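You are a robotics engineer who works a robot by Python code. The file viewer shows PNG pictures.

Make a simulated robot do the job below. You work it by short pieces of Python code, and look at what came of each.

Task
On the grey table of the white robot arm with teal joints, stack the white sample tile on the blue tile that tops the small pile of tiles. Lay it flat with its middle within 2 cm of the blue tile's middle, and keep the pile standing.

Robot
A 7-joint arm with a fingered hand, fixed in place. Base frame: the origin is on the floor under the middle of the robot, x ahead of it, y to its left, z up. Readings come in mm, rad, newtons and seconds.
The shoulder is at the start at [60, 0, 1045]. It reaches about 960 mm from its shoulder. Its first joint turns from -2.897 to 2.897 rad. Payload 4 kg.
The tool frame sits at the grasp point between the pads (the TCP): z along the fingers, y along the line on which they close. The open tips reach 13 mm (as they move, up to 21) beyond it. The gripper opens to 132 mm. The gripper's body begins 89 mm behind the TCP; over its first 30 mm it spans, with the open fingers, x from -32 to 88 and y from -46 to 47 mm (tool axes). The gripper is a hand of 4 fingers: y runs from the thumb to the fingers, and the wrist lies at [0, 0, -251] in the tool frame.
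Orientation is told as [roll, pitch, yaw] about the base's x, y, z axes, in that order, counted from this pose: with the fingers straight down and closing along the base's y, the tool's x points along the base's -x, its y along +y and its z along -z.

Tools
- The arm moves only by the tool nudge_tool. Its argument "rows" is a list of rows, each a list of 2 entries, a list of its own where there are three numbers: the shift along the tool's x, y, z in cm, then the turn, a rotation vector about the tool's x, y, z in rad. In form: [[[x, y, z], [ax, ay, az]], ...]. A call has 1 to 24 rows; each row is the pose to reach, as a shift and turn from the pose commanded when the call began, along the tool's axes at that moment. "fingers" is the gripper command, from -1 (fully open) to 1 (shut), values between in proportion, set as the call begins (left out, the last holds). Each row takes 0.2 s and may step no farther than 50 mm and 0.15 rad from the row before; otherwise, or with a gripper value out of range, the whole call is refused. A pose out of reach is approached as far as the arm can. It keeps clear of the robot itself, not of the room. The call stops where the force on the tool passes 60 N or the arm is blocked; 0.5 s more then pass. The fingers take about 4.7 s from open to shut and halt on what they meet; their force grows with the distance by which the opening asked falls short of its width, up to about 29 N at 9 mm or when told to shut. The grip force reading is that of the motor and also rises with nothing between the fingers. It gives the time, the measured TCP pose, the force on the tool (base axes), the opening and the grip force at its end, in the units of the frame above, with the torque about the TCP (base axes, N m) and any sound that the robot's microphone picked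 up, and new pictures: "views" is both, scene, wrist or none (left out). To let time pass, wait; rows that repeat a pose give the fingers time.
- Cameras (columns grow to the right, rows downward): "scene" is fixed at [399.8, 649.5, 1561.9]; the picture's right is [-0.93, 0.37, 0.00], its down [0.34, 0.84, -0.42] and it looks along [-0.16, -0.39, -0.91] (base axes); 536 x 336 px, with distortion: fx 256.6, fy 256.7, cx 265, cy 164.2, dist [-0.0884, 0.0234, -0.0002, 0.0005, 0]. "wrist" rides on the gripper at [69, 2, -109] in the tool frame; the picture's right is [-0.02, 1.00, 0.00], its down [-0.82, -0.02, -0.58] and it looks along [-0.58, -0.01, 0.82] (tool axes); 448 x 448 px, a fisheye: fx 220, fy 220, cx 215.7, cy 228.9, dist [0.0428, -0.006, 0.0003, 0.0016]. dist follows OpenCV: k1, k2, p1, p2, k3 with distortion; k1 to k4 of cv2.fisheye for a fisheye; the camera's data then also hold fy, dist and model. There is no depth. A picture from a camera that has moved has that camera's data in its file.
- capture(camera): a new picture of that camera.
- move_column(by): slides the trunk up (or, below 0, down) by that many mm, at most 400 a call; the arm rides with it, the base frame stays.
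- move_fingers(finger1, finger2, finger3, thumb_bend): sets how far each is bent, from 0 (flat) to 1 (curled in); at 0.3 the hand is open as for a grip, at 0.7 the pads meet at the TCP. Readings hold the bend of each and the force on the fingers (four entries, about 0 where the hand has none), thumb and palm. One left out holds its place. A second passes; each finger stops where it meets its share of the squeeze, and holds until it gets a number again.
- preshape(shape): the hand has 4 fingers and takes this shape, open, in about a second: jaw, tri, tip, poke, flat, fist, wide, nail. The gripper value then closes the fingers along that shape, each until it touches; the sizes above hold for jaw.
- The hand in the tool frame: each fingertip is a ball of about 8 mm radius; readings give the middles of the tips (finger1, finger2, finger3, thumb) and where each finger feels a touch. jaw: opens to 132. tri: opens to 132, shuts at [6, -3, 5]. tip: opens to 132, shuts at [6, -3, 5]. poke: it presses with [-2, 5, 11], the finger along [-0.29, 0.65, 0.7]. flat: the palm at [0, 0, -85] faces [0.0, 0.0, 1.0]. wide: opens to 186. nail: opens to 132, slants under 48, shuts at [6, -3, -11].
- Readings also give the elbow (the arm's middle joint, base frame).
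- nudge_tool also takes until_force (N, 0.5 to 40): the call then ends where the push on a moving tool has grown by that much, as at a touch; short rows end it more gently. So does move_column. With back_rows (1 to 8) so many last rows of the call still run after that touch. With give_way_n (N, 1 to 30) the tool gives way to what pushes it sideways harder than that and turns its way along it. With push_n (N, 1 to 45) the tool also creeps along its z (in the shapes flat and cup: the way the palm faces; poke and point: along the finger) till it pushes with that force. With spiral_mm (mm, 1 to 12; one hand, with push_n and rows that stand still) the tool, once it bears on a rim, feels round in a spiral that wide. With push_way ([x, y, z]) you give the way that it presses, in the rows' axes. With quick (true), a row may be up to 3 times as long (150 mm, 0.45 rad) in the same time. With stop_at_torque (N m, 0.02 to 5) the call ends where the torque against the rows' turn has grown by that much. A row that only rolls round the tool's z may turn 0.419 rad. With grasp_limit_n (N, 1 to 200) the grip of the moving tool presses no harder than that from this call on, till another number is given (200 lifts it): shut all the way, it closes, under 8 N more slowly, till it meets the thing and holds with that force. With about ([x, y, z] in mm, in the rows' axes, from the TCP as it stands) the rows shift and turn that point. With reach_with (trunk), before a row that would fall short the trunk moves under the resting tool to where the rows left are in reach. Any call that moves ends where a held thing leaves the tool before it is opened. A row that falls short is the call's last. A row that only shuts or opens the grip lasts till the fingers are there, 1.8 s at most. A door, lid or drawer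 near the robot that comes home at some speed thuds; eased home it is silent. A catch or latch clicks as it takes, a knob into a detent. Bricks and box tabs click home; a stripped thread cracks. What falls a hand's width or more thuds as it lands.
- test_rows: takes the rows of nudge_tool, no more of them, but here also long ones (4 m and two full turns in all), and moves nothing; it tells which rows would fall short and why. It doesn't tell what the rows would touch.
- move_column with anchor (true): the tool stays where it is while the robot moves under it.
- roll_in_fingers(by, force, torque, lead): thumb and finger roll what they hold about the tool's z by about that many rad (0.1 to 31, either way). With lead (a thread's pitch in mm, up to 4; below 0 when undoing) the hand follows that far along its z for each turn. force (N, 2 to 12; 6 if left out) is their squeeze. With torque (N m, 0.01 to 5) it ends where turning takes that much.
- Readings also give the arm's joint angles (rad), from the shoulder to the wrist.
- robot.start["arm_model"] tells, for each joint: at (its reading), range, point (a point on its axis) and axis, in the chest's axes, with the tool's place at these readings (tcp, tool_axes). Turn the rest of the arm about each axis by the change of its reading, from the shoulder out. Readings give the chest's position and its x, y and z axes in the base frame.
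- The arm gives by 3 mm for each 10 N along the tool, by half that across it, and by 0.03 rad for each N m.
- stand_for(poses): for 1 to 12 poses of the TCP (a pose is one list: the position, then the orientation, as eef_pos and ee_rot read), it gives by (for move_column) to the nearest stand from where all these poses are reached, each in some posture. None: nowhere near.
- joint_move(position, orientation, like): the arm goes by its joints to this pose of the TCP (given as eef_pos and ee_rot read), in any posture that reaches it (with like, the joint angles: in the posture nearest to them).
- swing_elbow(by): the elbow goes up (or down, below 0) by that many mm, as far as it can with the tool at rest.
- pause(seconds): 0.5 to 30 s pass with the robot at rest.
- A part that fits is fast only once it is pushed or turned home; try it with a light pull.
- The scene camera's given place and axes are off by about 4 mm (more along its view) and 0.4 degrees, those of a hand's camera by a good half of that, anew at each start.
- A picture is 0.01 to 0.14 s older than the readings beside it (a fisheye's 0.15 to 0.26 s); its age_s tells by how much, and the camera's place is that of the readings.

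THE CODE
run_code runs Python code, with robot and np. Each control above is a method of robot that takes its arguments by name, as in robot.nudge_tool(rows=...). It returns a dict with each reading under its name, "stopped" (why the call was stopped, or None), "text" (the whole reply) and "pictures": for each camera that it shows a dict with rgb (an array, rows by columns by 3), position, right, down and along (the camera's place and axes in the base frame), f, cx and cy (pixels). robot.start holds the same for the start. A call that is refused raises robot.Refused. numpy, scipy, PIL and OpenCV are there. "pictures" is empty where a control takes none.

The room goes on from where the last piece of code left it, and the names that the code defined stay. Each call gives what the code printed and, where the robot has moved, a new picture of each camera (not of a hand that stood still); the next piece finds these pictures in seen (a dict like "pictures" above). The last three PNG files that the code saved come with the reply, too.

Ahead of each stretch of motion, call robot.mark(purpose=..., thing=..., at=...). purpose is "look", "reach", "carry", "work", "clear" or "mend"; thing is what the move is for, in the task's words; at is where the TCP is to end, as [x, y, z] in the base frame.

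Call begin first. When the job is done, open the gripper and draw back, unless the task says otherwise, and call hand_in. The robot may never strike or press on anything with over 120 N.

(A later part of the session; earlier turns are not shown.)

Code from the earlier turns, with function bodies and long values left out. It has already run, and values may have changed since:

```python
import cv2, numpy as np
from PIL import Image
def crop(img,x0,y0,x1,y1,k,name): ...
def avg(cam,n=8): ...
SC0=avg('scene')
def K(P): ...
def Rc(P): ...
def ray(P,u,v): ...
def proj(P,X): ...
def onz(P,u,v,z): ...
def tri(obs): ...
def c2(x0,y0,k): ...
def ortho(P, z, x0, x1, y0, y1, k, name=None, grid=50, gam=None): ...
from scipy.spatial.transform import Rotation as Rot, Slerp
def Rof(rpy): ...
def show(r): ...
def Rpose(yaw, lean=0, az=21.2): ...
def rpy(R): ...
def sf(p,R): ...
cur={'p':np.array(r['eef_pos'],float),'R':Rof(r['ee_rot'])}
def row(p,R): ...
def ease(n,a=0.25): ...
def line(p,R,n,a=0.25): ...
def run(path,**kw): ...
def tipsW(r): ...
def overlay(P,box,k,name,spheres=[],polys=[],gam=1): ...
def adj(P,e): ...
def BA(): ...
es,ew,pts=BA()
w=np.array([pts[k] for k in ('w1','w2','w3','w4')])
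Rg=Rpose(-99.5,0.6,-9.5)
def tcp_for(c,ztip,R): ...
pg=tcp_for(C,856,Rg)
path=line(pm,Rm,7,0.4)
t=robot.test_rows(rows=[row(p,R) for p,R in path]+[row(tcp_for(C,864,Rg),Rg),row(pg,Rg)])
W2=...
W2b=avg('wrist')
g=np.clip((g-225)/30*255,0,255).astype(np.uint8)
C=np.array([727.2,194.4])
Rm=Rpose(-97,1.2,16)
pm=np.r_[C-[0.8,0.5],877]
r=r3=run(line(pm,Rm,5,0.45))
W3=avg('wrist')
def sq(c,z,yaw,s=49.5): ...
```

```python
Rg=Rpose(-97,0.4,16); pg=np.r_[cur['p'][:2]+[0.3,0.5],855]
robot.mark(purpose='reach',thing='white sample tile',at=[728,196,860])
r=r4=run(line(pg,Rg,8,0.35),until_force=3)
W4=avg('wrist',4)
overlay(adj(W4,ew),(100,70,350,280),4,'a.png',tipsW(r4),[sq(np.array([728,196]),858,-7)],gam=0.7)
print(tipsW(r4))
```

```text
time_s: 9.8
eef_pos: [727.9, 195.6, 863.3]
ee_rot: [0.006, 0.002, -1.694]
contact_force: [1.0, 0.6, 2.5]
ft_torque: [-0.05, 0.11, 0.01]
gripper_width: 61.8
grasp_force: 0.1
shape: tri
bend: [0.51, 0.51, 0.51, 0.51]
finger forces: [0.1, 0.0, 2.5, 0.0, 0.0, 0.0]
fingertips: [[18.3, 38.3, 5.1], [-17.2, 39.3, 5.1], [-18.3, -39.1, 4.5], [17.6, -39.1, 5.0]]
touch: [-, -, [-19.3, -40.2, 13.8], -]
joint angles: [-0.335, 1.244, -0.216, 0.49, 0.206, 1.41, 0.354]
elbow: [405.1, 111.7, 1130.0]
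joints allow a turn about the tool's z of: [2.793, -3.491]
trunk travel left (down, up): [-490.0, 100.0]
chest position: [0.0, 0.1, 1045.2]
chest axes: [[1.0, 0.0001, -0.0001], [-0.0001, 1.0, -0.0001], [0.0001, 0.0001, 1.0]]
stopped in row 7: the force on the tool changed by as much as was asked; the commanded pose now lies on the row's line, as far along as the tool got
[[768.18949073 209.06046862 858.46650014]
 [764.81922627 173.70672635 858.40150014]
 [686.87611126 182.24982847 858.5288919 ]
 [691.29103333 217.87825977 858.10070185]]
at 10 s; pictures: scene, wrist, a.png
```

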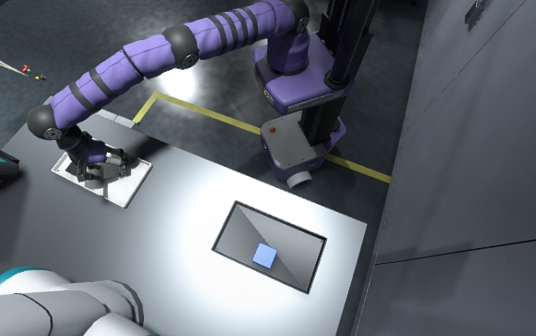

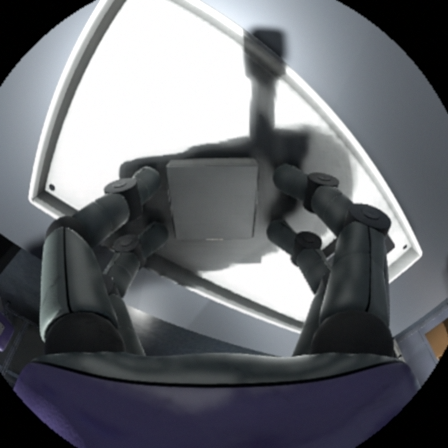

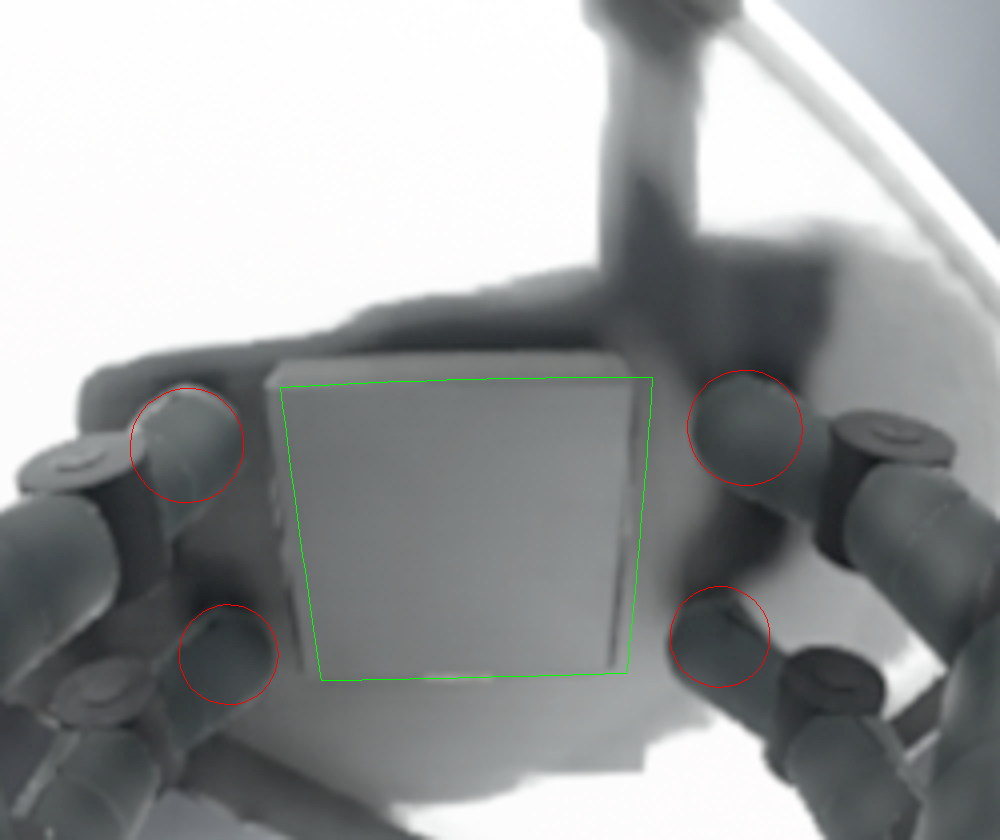

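```python
p=cur['p']+[0,0,0.6]
robot.mark(purpose='reach',thing='white sample tile',at=[float(x) for x in p])
r=r5=run([(p,cur['R'])]*3,fingers=1,grasp_limit_n=14)
W5=avg('wrist',4)
overlay(adj(W5,ew),(100,70,350,280),4,'a.png',tipsW(r5),[sq(np.array([728,196]),858,-7)],gam=0.7)
```

```text
time_s: 11.4
eef_pos: [727.7, 195.6, 863.4]
ee_rot: [0.006, 0.002, -1.694]
contact_force: [0.8, -0.5, 0.1]
mean force: [-0.32, 0.19, 1.25]
ft_torque: [-0.03, 0.02, 0.02]
gripper_width: 45.1
grasp_force: 13.9
shape: tri
bend: [0.57, 0.57, 0.56, 0.56]
finger forces: [11.9, 12.0, 12.0, 0.1, 12.6, 0.0]
fingertips: [[17.7, 29.4, 5.5], [-17.7, 30.2, 4.9], [-18.2, -31.5, 5.5], [18.4, -29.7, 4.5]]
touch: [[18.8, 24.4, 4.9], [-17.8, 25.2, 3.9], [-19.6, -25.8, 6.6], [18.0, -24.3, 4.9]]
joint angles: [-0.337, 1.239, -0.216, 0.499, 0.206, 1.405, 0.353]
elbow: [404.0, 109.8, 1131.9]
joints allow a turn about the tool's z of: [2.793, -3.491]
trunk travel left (down, up): [-490.0, 100.0]
chest position: [0.0, 0.1, 1045.2]
chest axes: [[1.0, 0.0001, -0.0002], [-0.0001, 1.0, -0.0001], [0.0002, 0.0001, 1.0]]
at 11 s; pictures: scene, wrist, a.png
```

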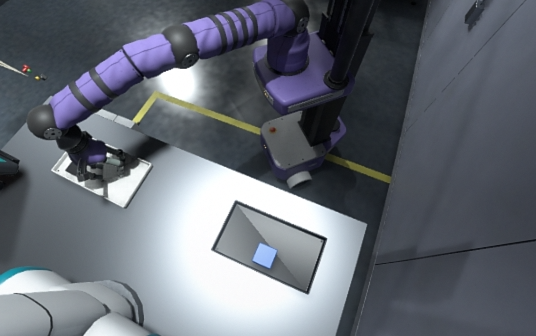

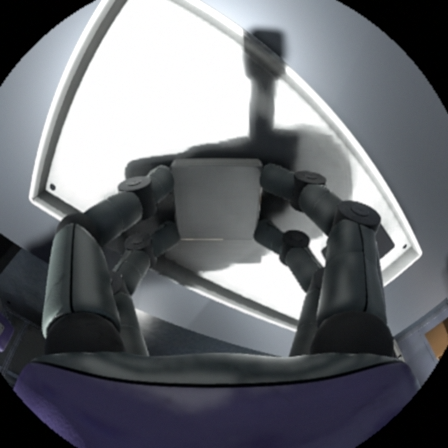

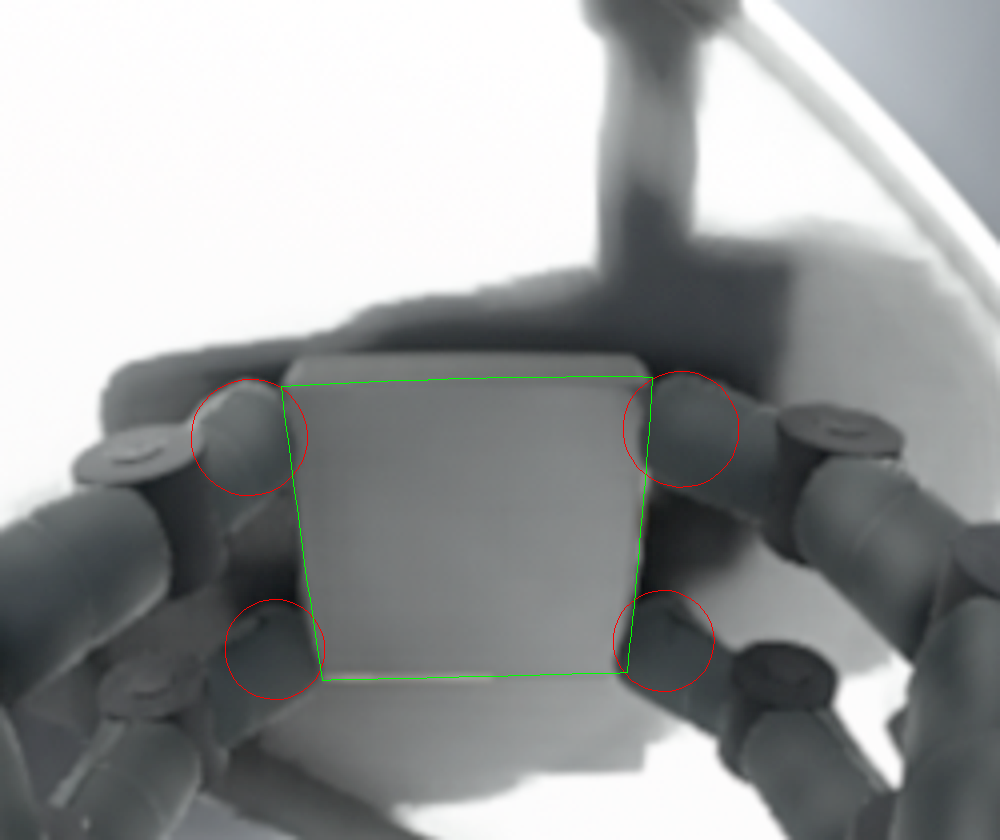

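```python
SC5=avg('scene')
def blue(P,z,box=(330,430,540,640)):
    k=8; im=ortho(P,z,*box,k,None,0).astype(float)
    m=((im[...,2]>175)&(im[...,2]-im[...,0]>40)).astype(np.uint8)
    c=max(cv2.findContours(m,cv2.RETR_EXTERNAL,cv2.CHAIN_APPROX_NONE)[0],key=cv2.contourArea)
    (u,v),(a,b),an=cv2.minAreaRect(c)
    return np.array([box[1]-v/k,box[3]-u/k]),a/k,b/k,an,np.sqrt(cv2.contourArea(c))/k
for z in (862,874,886,900): print(z,blue(adj(SC5,es),z),blue(adj(SC0,es),z)[0])
ortho(adj(SC5,es),880,330,430,540,640,8,'a.png',10);
def bez(ctrl,R,n,a=0.3,r0=0.08):
    from math import comb
    ctrl=np.array([cur['p']]+ctrl,float); m=len(ctrl)-1; t=np.linspace(0,1,400)[:,None]
    P=sum(comb(m,i)*t**i*(1-t)**(m-i)*ctrl[i] for i in range(m+1))
    L=np.r_[0,np.cumsum(np.linalg.norm(np.diff(P,axis=0),axis=1))]; L/=L[-1]
    sl=Slerp([0,1],Rot.from_matrix([cur['R'],R]))
    return [(np.array([np.interp(s,L,P[:,i]) for i in range(3)]),sl(np.clip((s-r0)/(1-r0),0,1)).as_matrix()) for s in ease(n,a)]
B=blue(adj(SC5,es),880)[0]
hov=np.r_[B+[18,-18],945]
path=bez([[712,191,925],[680,220,965],[520,450,965],list(hov)],Rpose(-45,0),22)
for p,R in path: print(p.round(0),np.linalg.norm(p-251*R[:,2]-[60,0,1045]).round(0))
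print(robot.test_rows(rows=[row(p,R) for p,R in path])['text'])
```

```text
862 (array([380.25376892, 596.11623001]), 51.808753967285156, 50.890350341796875, 45.85001754760742, np.float64(49.98585737486154)) [380.30714035 596.15634155]
874 (array([380.59215546, 597.00276947]), 50.972076416015625, 49.9984016418457, 46.005088806152344, np.float64(49.121103535038785)) [380.68327332 597.03617096]
886 (array([380.97628021, 597.87505341]), 50.1069450378418, 49.107147216796875, 46.03535461425781, np.float64(48.26440847042466)) [381.03777313 597.95518494]
900 (array([381.44154739, 598.98347473]), 49.05754852294922, 48.13942337036133, 45.89797592163086, np.float64(47.25859710147985)) [381.47505951 599.02934647]
[727. 195. 866.] 697.0
[725. 195. 874.] 696.0
[720. 196. 887.] 694.0
[712. 202. 902.] 689.0
[698. 214. 918.] 683.0
[680. 234. 930.] 675.0
[659. 259. 940.] 668.0
[637. 286. 947.] 661.0
[616. 314. 951.] 656.0
[594. 342. 954.] 653.0
[572. 370. 955.] 651.0
[550. 398. 956.] 651.0
[528. 425. 956.] 653.0
[506. 453. 956.] 656.0
[484. 481. 955.] 660.0
[462. 507. 953.] 666.0
[443. 530. 951.] 672.0
[427. 548. 949.] 678.0
[415. 562. 948.] 682.0
[406. 572. 946.] 685.0
[401. 578. 945.] 687.0
[399. 579. 945.] 688.0
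every row is in reach
fingertips at the last pose, as now bent (base frame): [[407.0, 613.0, 940.0], [432.0, 587.0, 940.0], [389.0, 544.0, 940.0], [364.0, 570.0, 940.0]]
at 11 s; pictures: scene, wrist, a.png
```

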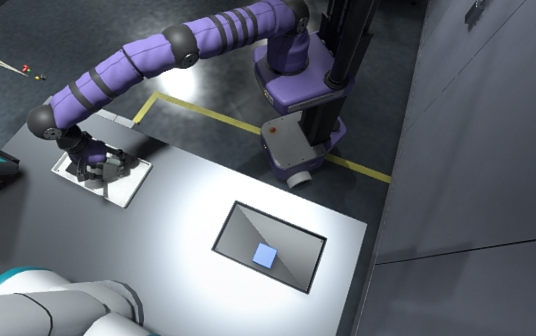

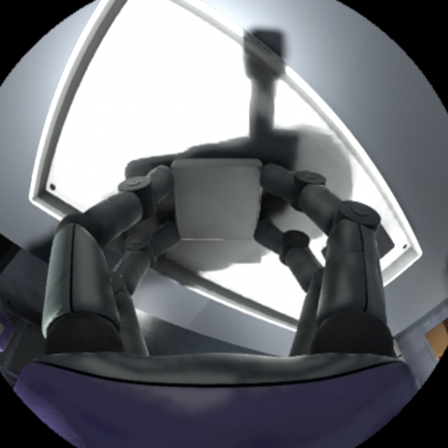

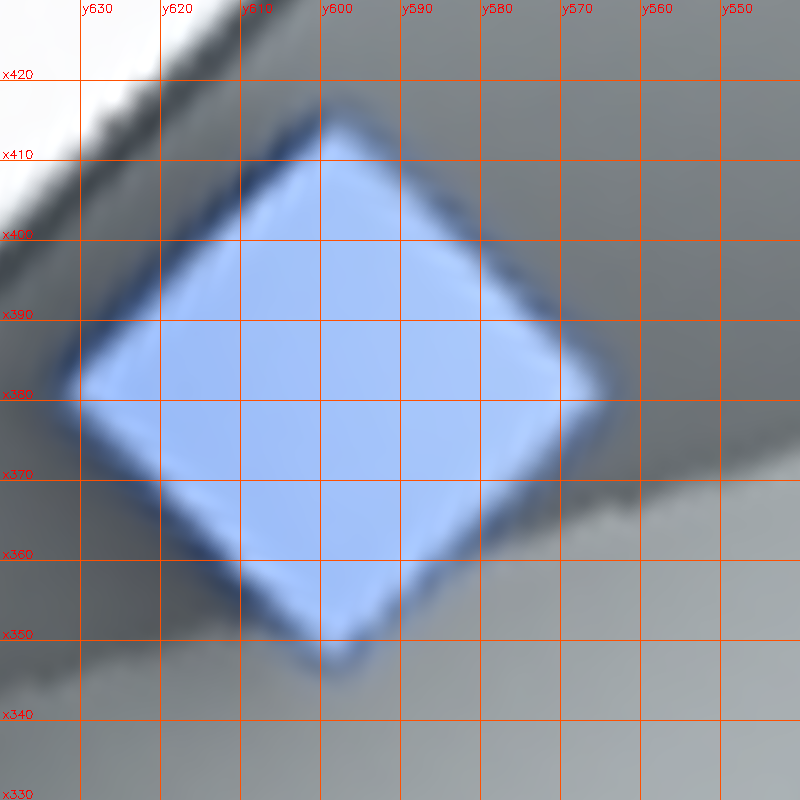

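```python
robot.mark(purpose='carry',thing='white sample tile',at=[float(x) for x in hov])
r=r6=run(path)
W6=avg('wrist',6); SC6=avg('scene',6)
overlay(adj(W6,ew),(100,50,350,280),4,'a.png',tipsW(r6),[sq(B,880,45)],gam=0.7)
crop(SC6['rgb'],170,130,370,310,5,'b.png')
```

```text
time_s: 16.3
eef_pos: [397.4, 578.1, 943.3]
ee_rot: [0.004, -0.003, -0.787]
contact_force: [-0.4, 0.4, -0.1]
ft_torque: [0.05, -0.04, 0.03]
gripper_width: 45.1
grasp_force: 13.6
shape: tri
bend: [0.57, 0.57, 0.56, 0.56]
finger forces: [12.0, 12.0, 11.6, 0.0, 12.4, 0.0]
fingertips: [[17.7, 29.4, 5.5], [-17.7, 30.2, 4.9], [-18.2, -31.5, 5.5], [18.4, -29.7, 4.5]]
touch: [[18.9, 25.6, 4.9], [-18.6, 25.5, 5.1], [-18.9, -24.2, 4.6], [18.7, -24.2, 5.0]]
joint angles: [-1.049, 1.031, -0.019, 0.674, 0.014, 1.433, 0.255]
elbow: [229.2, 289.8, 1205.3]
joints allow a turn about the tool's z of: [2.967, -3.491]
trunk travel left (down, up): [-490.0, 100.0]
chest position: [0.0, 0.1, 1045.2]
chest axes: [[1.0, 0.0001, -0.0002], [-0.0001, 1.0, -0.0001], [0.0002, 0.0001, 1.0]]
at 16 s; pictures: scene, wrist, a.png, b.png
```

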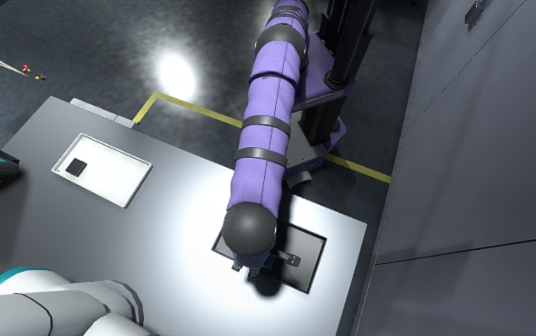

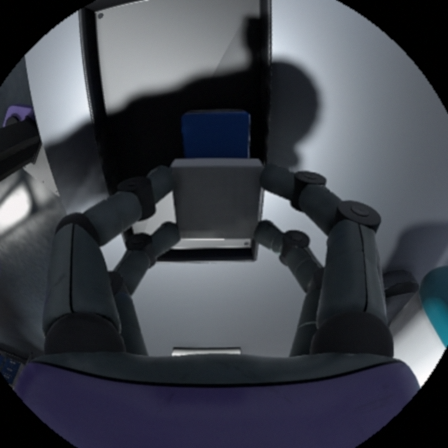

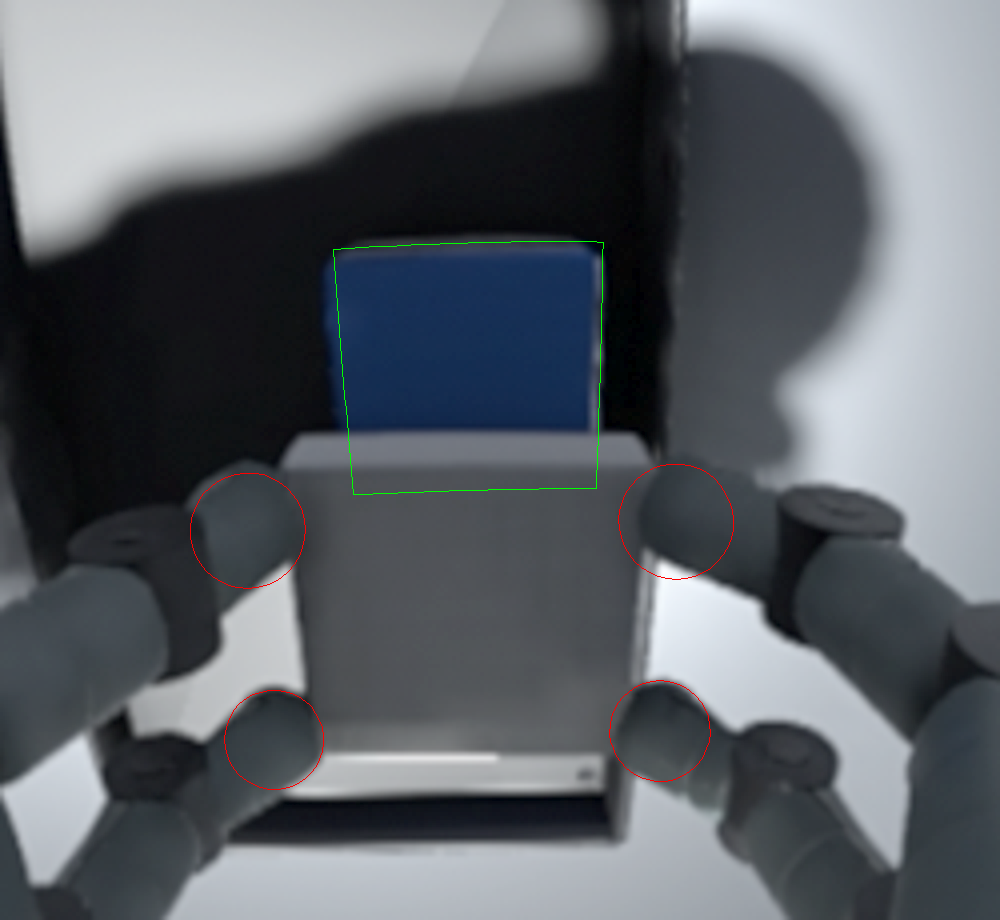

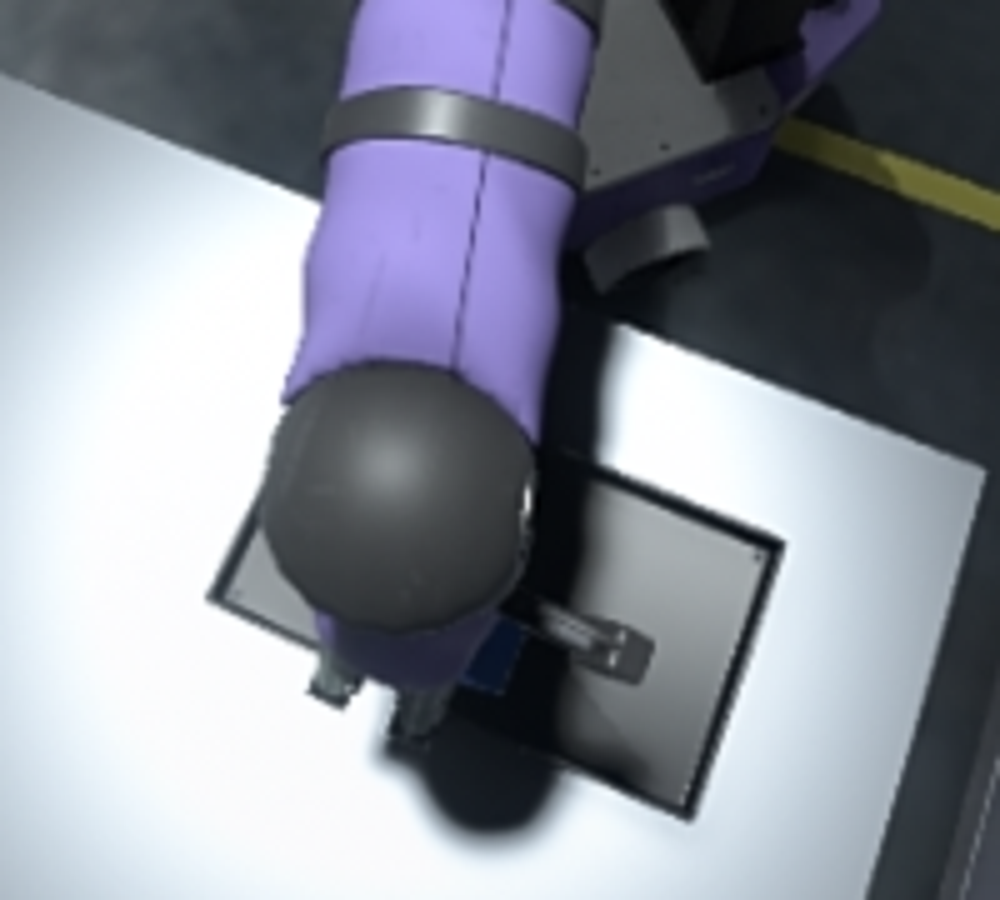

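```python
of=c2(100,50,4); A6=adj(W6,ew)
for z in (874,880,886):
    a=onz(A6,*of(324,300),z); b=onz(A6,*of(593,296),z); print(z,a.round(1),b.round(1),np.linalg.norm(a-b).round(1))
B2=np.array([381.3,594.8]); Rp=Rpose(-45.3,0)
robot.mark(purpose='carry',thing='white sample tile',at=[381.3,594.8,893])
r=r7=run(bez([list(np.r_[B2+[4,-4],935]),list(np.r_[B2+[0.5,0.3],909])],Rp,5,0.45,0))
W7=avg('wrist',6)
overlay(adj(W7,ew),(140,100,290,260),6,'a.png',[],[sq(B2,880,45)],gam=0.6)
```

```text
874 [350.8 587.8 874. ] [388.2 623.9 874. ] 52.0
880 [350.9 589.  880. ] [387. 624. 880.] 50.2
886 [350.9 590.3 886. ] [385.8 624.  886. ] 48.5
time_s: 17.6
eef_pos: [382.1, 595.4, 908.3]
ee_rot: [0.003, 0.0, -0.789]
contact_force: [-0.6, -1.2, -0.2]
ft_torque: [0.01, 0.01, 0.0]
gripper_width: 45.1
grasp_force: 14.0
shape: tri
bend: [0.57, 0.57, 0.56, 0.56]
finger forces: [11.9, 12.1, 11.6, 0.0, 12.5, 0.0]
fingertips: [[17.7, 29.4, 5.5], [-17.7, 30.2, 4.9], [-18.2, -31.5, 5.5], [18.4, -29.7, 4.5]]
touch: [[18.2, 25.1, 5.1], [-18.1, 24.1, 4.7], [-20.0, -24.1, 5.7], [18.0, -24.8, 5.0]]
joint angles: [-1.082, 1.08, -0.016, 0.681, 0.012, 1.377, 0.29]
elbow: [224.3, 302.0, 1184.2]
joints allow a turn about the tool's z of: [2.967, -3.491]
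trunk travel left (down, up): [-490.0, 100.0]
chest position: [0.1, 0.3, 1045.2]
chest axes: [[1.0, 0.0001, -0.0003], [-0.0001, 1.0, -0.0002], [0.0003, 0.0002, 1.0]]
at 18 s; pictures: scene, wrist, a.png
```

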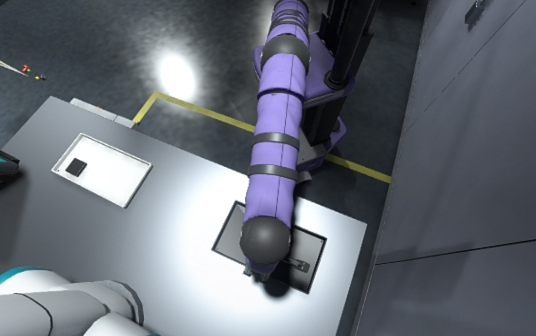

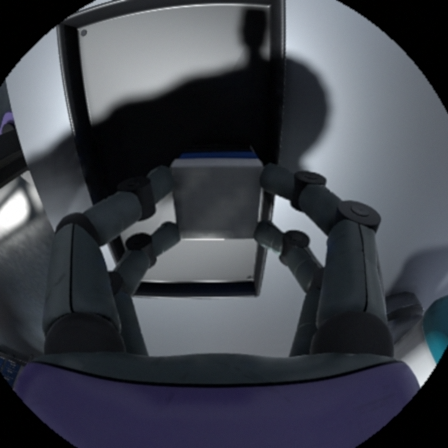

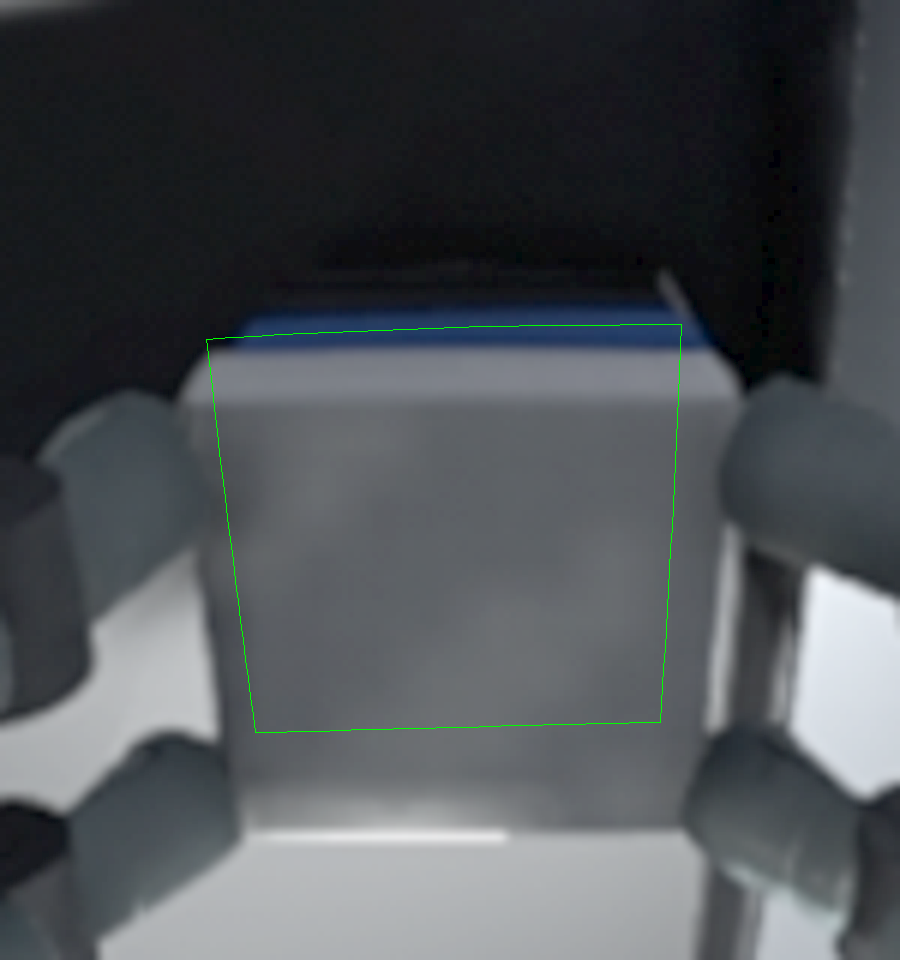

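```python
robot.mark(purpose='carry',thing='white sample tile',at=[382,595.5,895])
r=r8=run(line(np.r_[cur['p'][:2]+[0.3,0.3],887],Rp,10,0.15),until_force=2.5)
W8=avg('wrist',6)
overlay(adj(W8,ew),(140,100,290,260),6,'a.png',[],[],gam=0.6)
```

```text
time_s: 19.4
eef_pos: [381.3, 595.2, 899.4]
ee_rot: [0.005, 0.0, -0.789]
contact_force: [0.0, 0.2, 0.7]
ft_torque: [0.0, -0.02, 0.04]
gripper_width: 45.2
grasp_force: 13.9
shape: tri
bend: [0.57, 0.57, 0.56, 0.56]
finger forces: [12.3, 12.4, 12.1, 0.0, 12.8, 0.0]
fingertips: [[17.7, 29.4, 5.5], [-17.7, 30.2, 4.9], [-18.2, -31.5, 5.5], [18.4, -29.7, 4.5]]
touch: [[18.7, 25.1, 4.7], [-18.3, 25.0, 6.0], [-18.8, -25.1, 4.8], [18.0, -24.3, 4.7]]
joint angles: [-1.08, 1.086, -0.016, 0.698, 0.012, 1.353, 0.288]
elbow: [222.1, 305.1, 1184.1]
joints allow a turn about the tool's z of: [2.967, -3.491]
trunk travel left (down, up): [-490.0, 100.0]
chest position: [0.0, 0.1, 1045.2]
chest axes: [[1.0, 0.0001, -0.0001], [-0.0001, 1.0, -0.0001], [0.0001, 0.0001, 1.0]]
stopped in row 7: the force on the tool changed by as much as was asked; the commanded pose now lies on the row's line, as far along as the tool got
at 19 s; pictures: scene, wrist, a.png
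```

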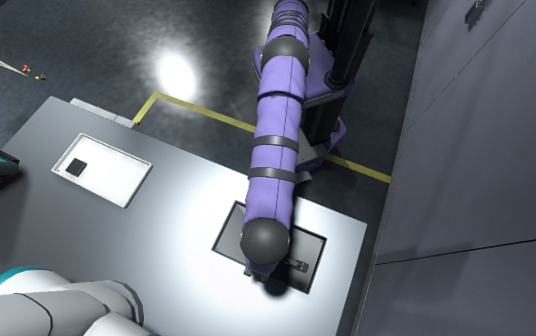

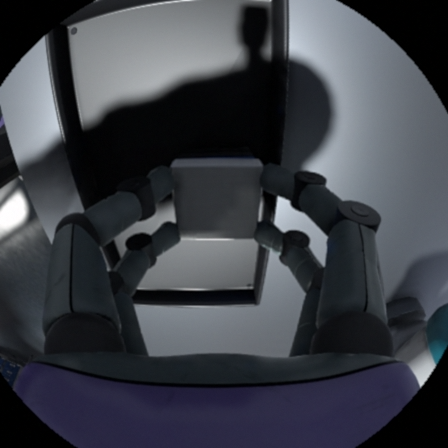

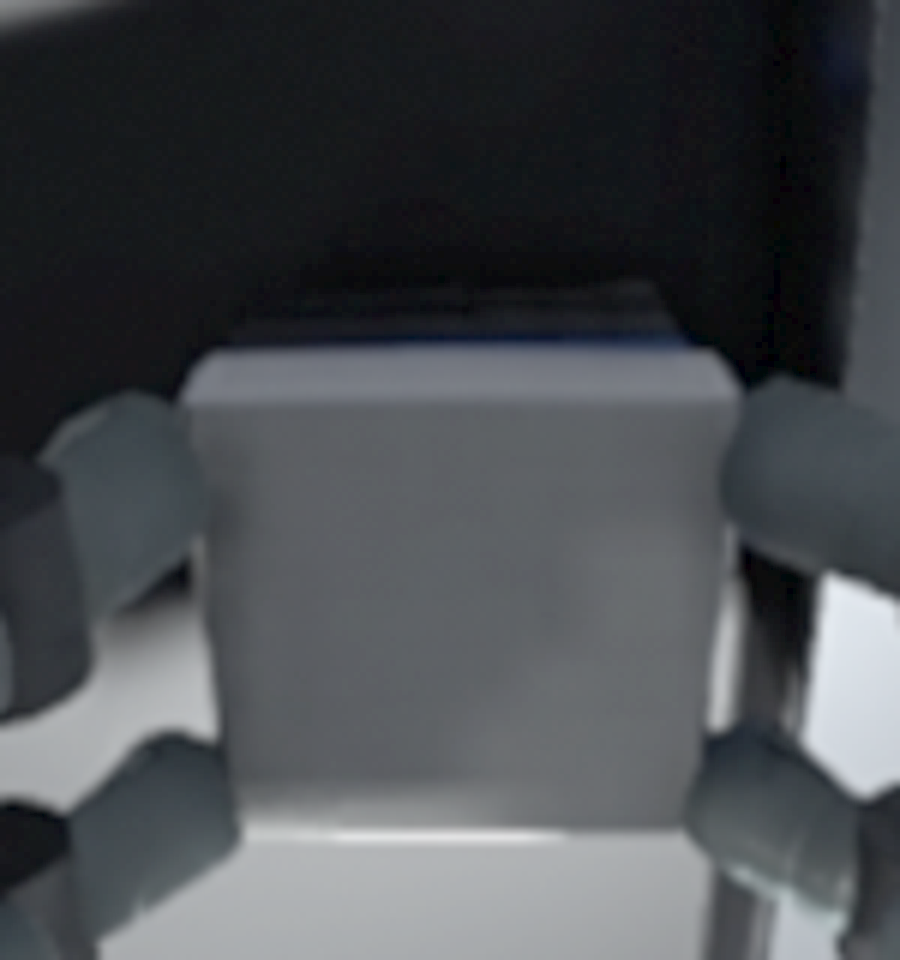

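```python
robot.mark(purpose='clear',thing='white sample tile',at=[float(x) for x in cur['p']])
r=r9=run([(cur['p'].copy(),cur['R'])],fingers=-0.1,views='wrist')
```

```text
time_s: 20.8
eef_pos: [381.3, 595.2, 899.2]
ee_rot: [0.003, 0.0, -0.789]
contact_force: [-0.4, -0.2, 0.6]
mean force: [0.03, -0.09, 0.25]
ft_torque: [-0.01, -0.05, -0.01]
gripper_width: 71.6
grasp_force: 0.0
shape: tri
bend: [0.48, 0.48, 0.48, 0.48]
finger forces: [0.0, 0.0, 0.1, 0.1, 0.0, 0.0]
fingertips: [[17.8, 43.6, 5.4], [-17.6, 43.8, 4.9], [-18.4, -43.9, 5.3], [18.5, -42.8, 5.6]]
joint angles: [-1.08, 1.087, -0.016, 0.698, 0.012, 1.353, 0.288]
elbow: [222.1, 305.1, 1184.1]
joints allow a turn about the tool's z of: [2.967, -3.491]
trunk travel left (down, up): [-490.0, 100.0]
chest position: [0.0, 0.2, 1045.2]
chest axes: [[1.0, 0.0001, -0.0002], [-0.0001, 1.0, -0.0002], [0.0002, 0.0002, 1.0]]
at 21 s; pictures: scene, wrist
```

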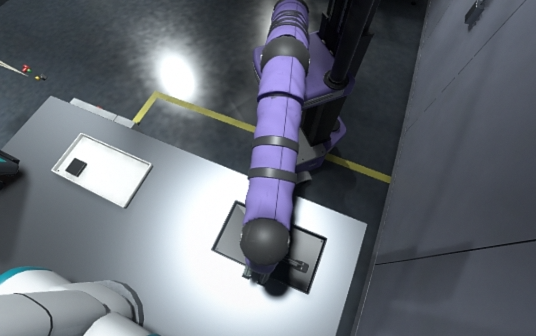

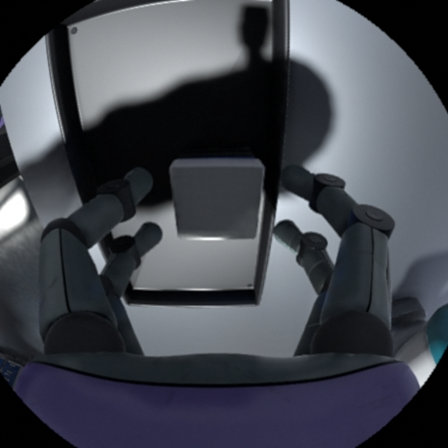

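```python
end=[312,475,1010]
path=bez([[381,595,965],[372,578,1000],end],Rp,11,0.35)
t=robot.test_rows(rows=[row(p,R) for p,R in path])['text']; print(t)
if 'every row' in t:
    robot.mark(purpose='clear',thing='white sample tile',at=end)
    r=r10=run(path,fingers=-1)
    W10=avg('wrist',6); SC10=avg('scene',6)
    A=adj(W10,ew); u,v=proj(A,[381,595,885])[0].astype(int)
    overlay(A,(u-50,v-50,u+50,v+50),9,'a.png',gam=0.7)
    overlay(adj(SC10,es),(240,232,290,282),16,'b.png',[],[sq(blue(adj(SC5,es),886)[0],886,45)])
    d=np.abs(SC10['rgb'].astype(int)-SC0['rgb']).clip(0,85)*3
    Image.fromarray(d.astype(np.uint8)).resize((1072,672)).save('s.png')
```

```text
every row is in reach
fingertips at the last pose, as now bent (base frame): [[331.0, 518.0, 1005.0], [356.0, 493.0, 1005.0], [293.0, 431.0, 1005.0], [268.0, 457.0, 1005.0]]
time_s: 23.3
eef_pos: [312.7, 473.6, 1009.9]
ee_rot: [0.002, -0.004, -0.788]
contact_force: [0.6, 0.0, -0.2]
ft_torque: [-0.02, 0.0, 0.01]
gripper_width: 131.6
grasp_force: 0.0
shape: tri
bend: [0.3, 0.3, 0.3, 0.3]
finger forces: [0.1, 0.1, 0.1, 0.0, 0.0, 0.1]
fingertips: [[18.0, 74.7, 4.7], [-18.4, 73.8, 5.5], [-18.0, -74.1, 6.2], [17.6, -73.7, 4.9]]
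joint angles: [-1.087, 0.522, -0.007, 1.426, 0.0, 1.196, 0.298]
elbow: [160.9, 189.7, 1348.1]
joints allow a turn about the tool's z of: [3.316, -4.014]
trunk travel left (down, up): [-490.0, 100.0]
chest position: [0.0, 0.1, 1045.2]
chest axes: [[1.0, 0.0001, -0.0001], [-0.0001, 1.0, -0.0001], [0.0001, 0.0001, 1.0]]
at 23 s; pictures: scene, wrist, a.png, b.png, s.png
```

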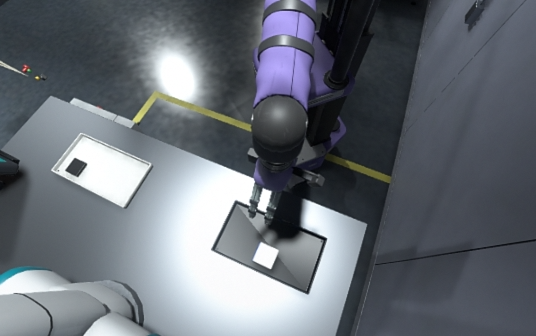

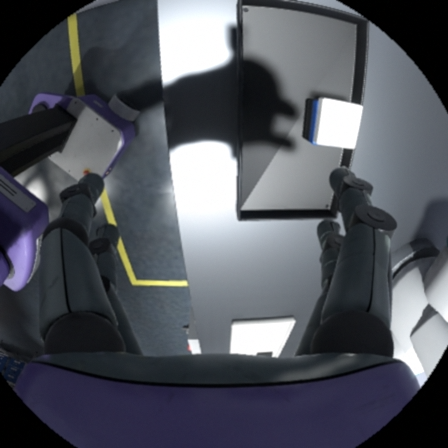

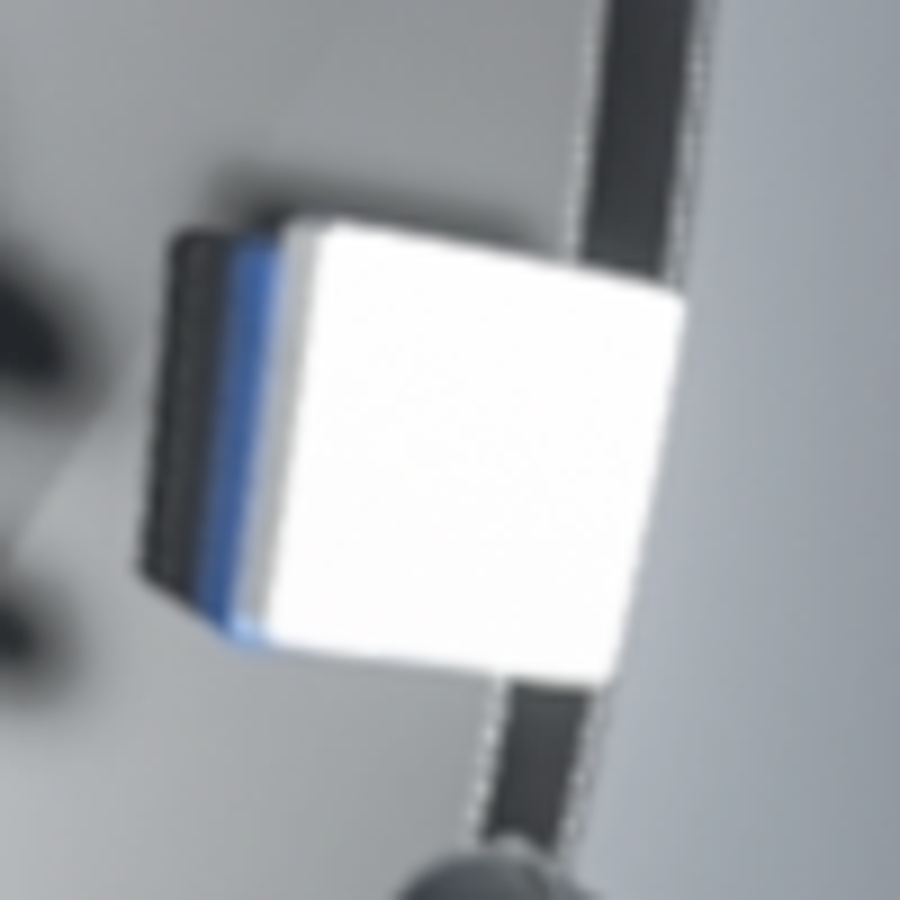

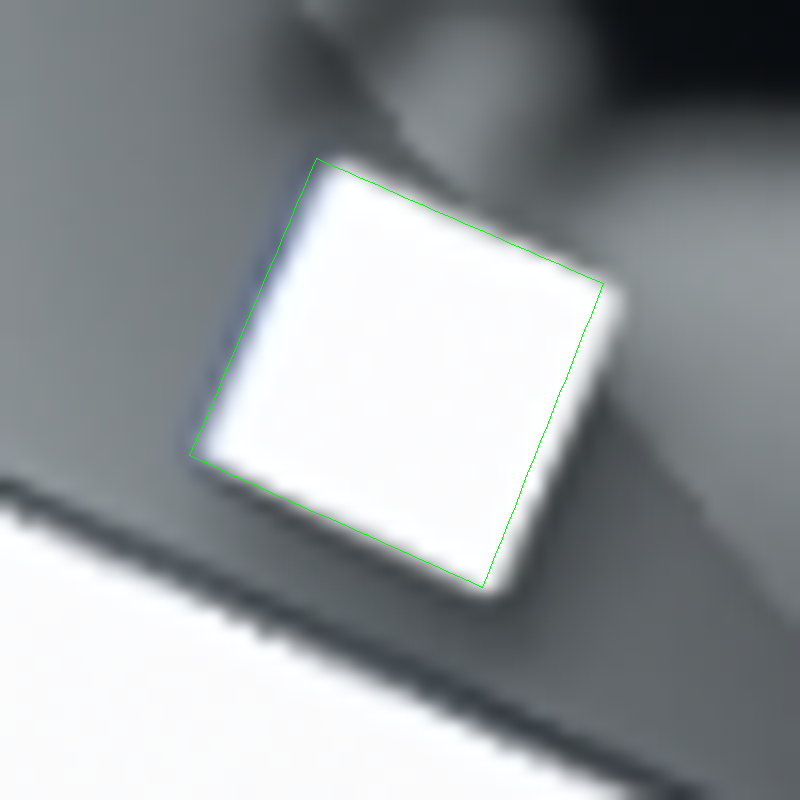

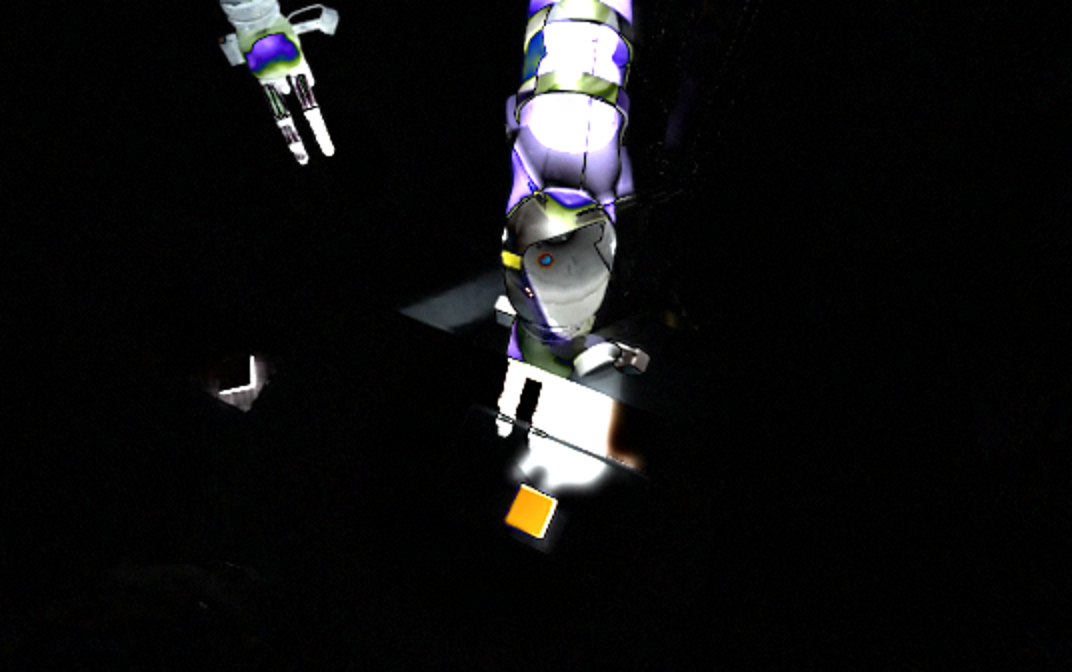

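Request:
hand_in()

```text
Handed in.
```

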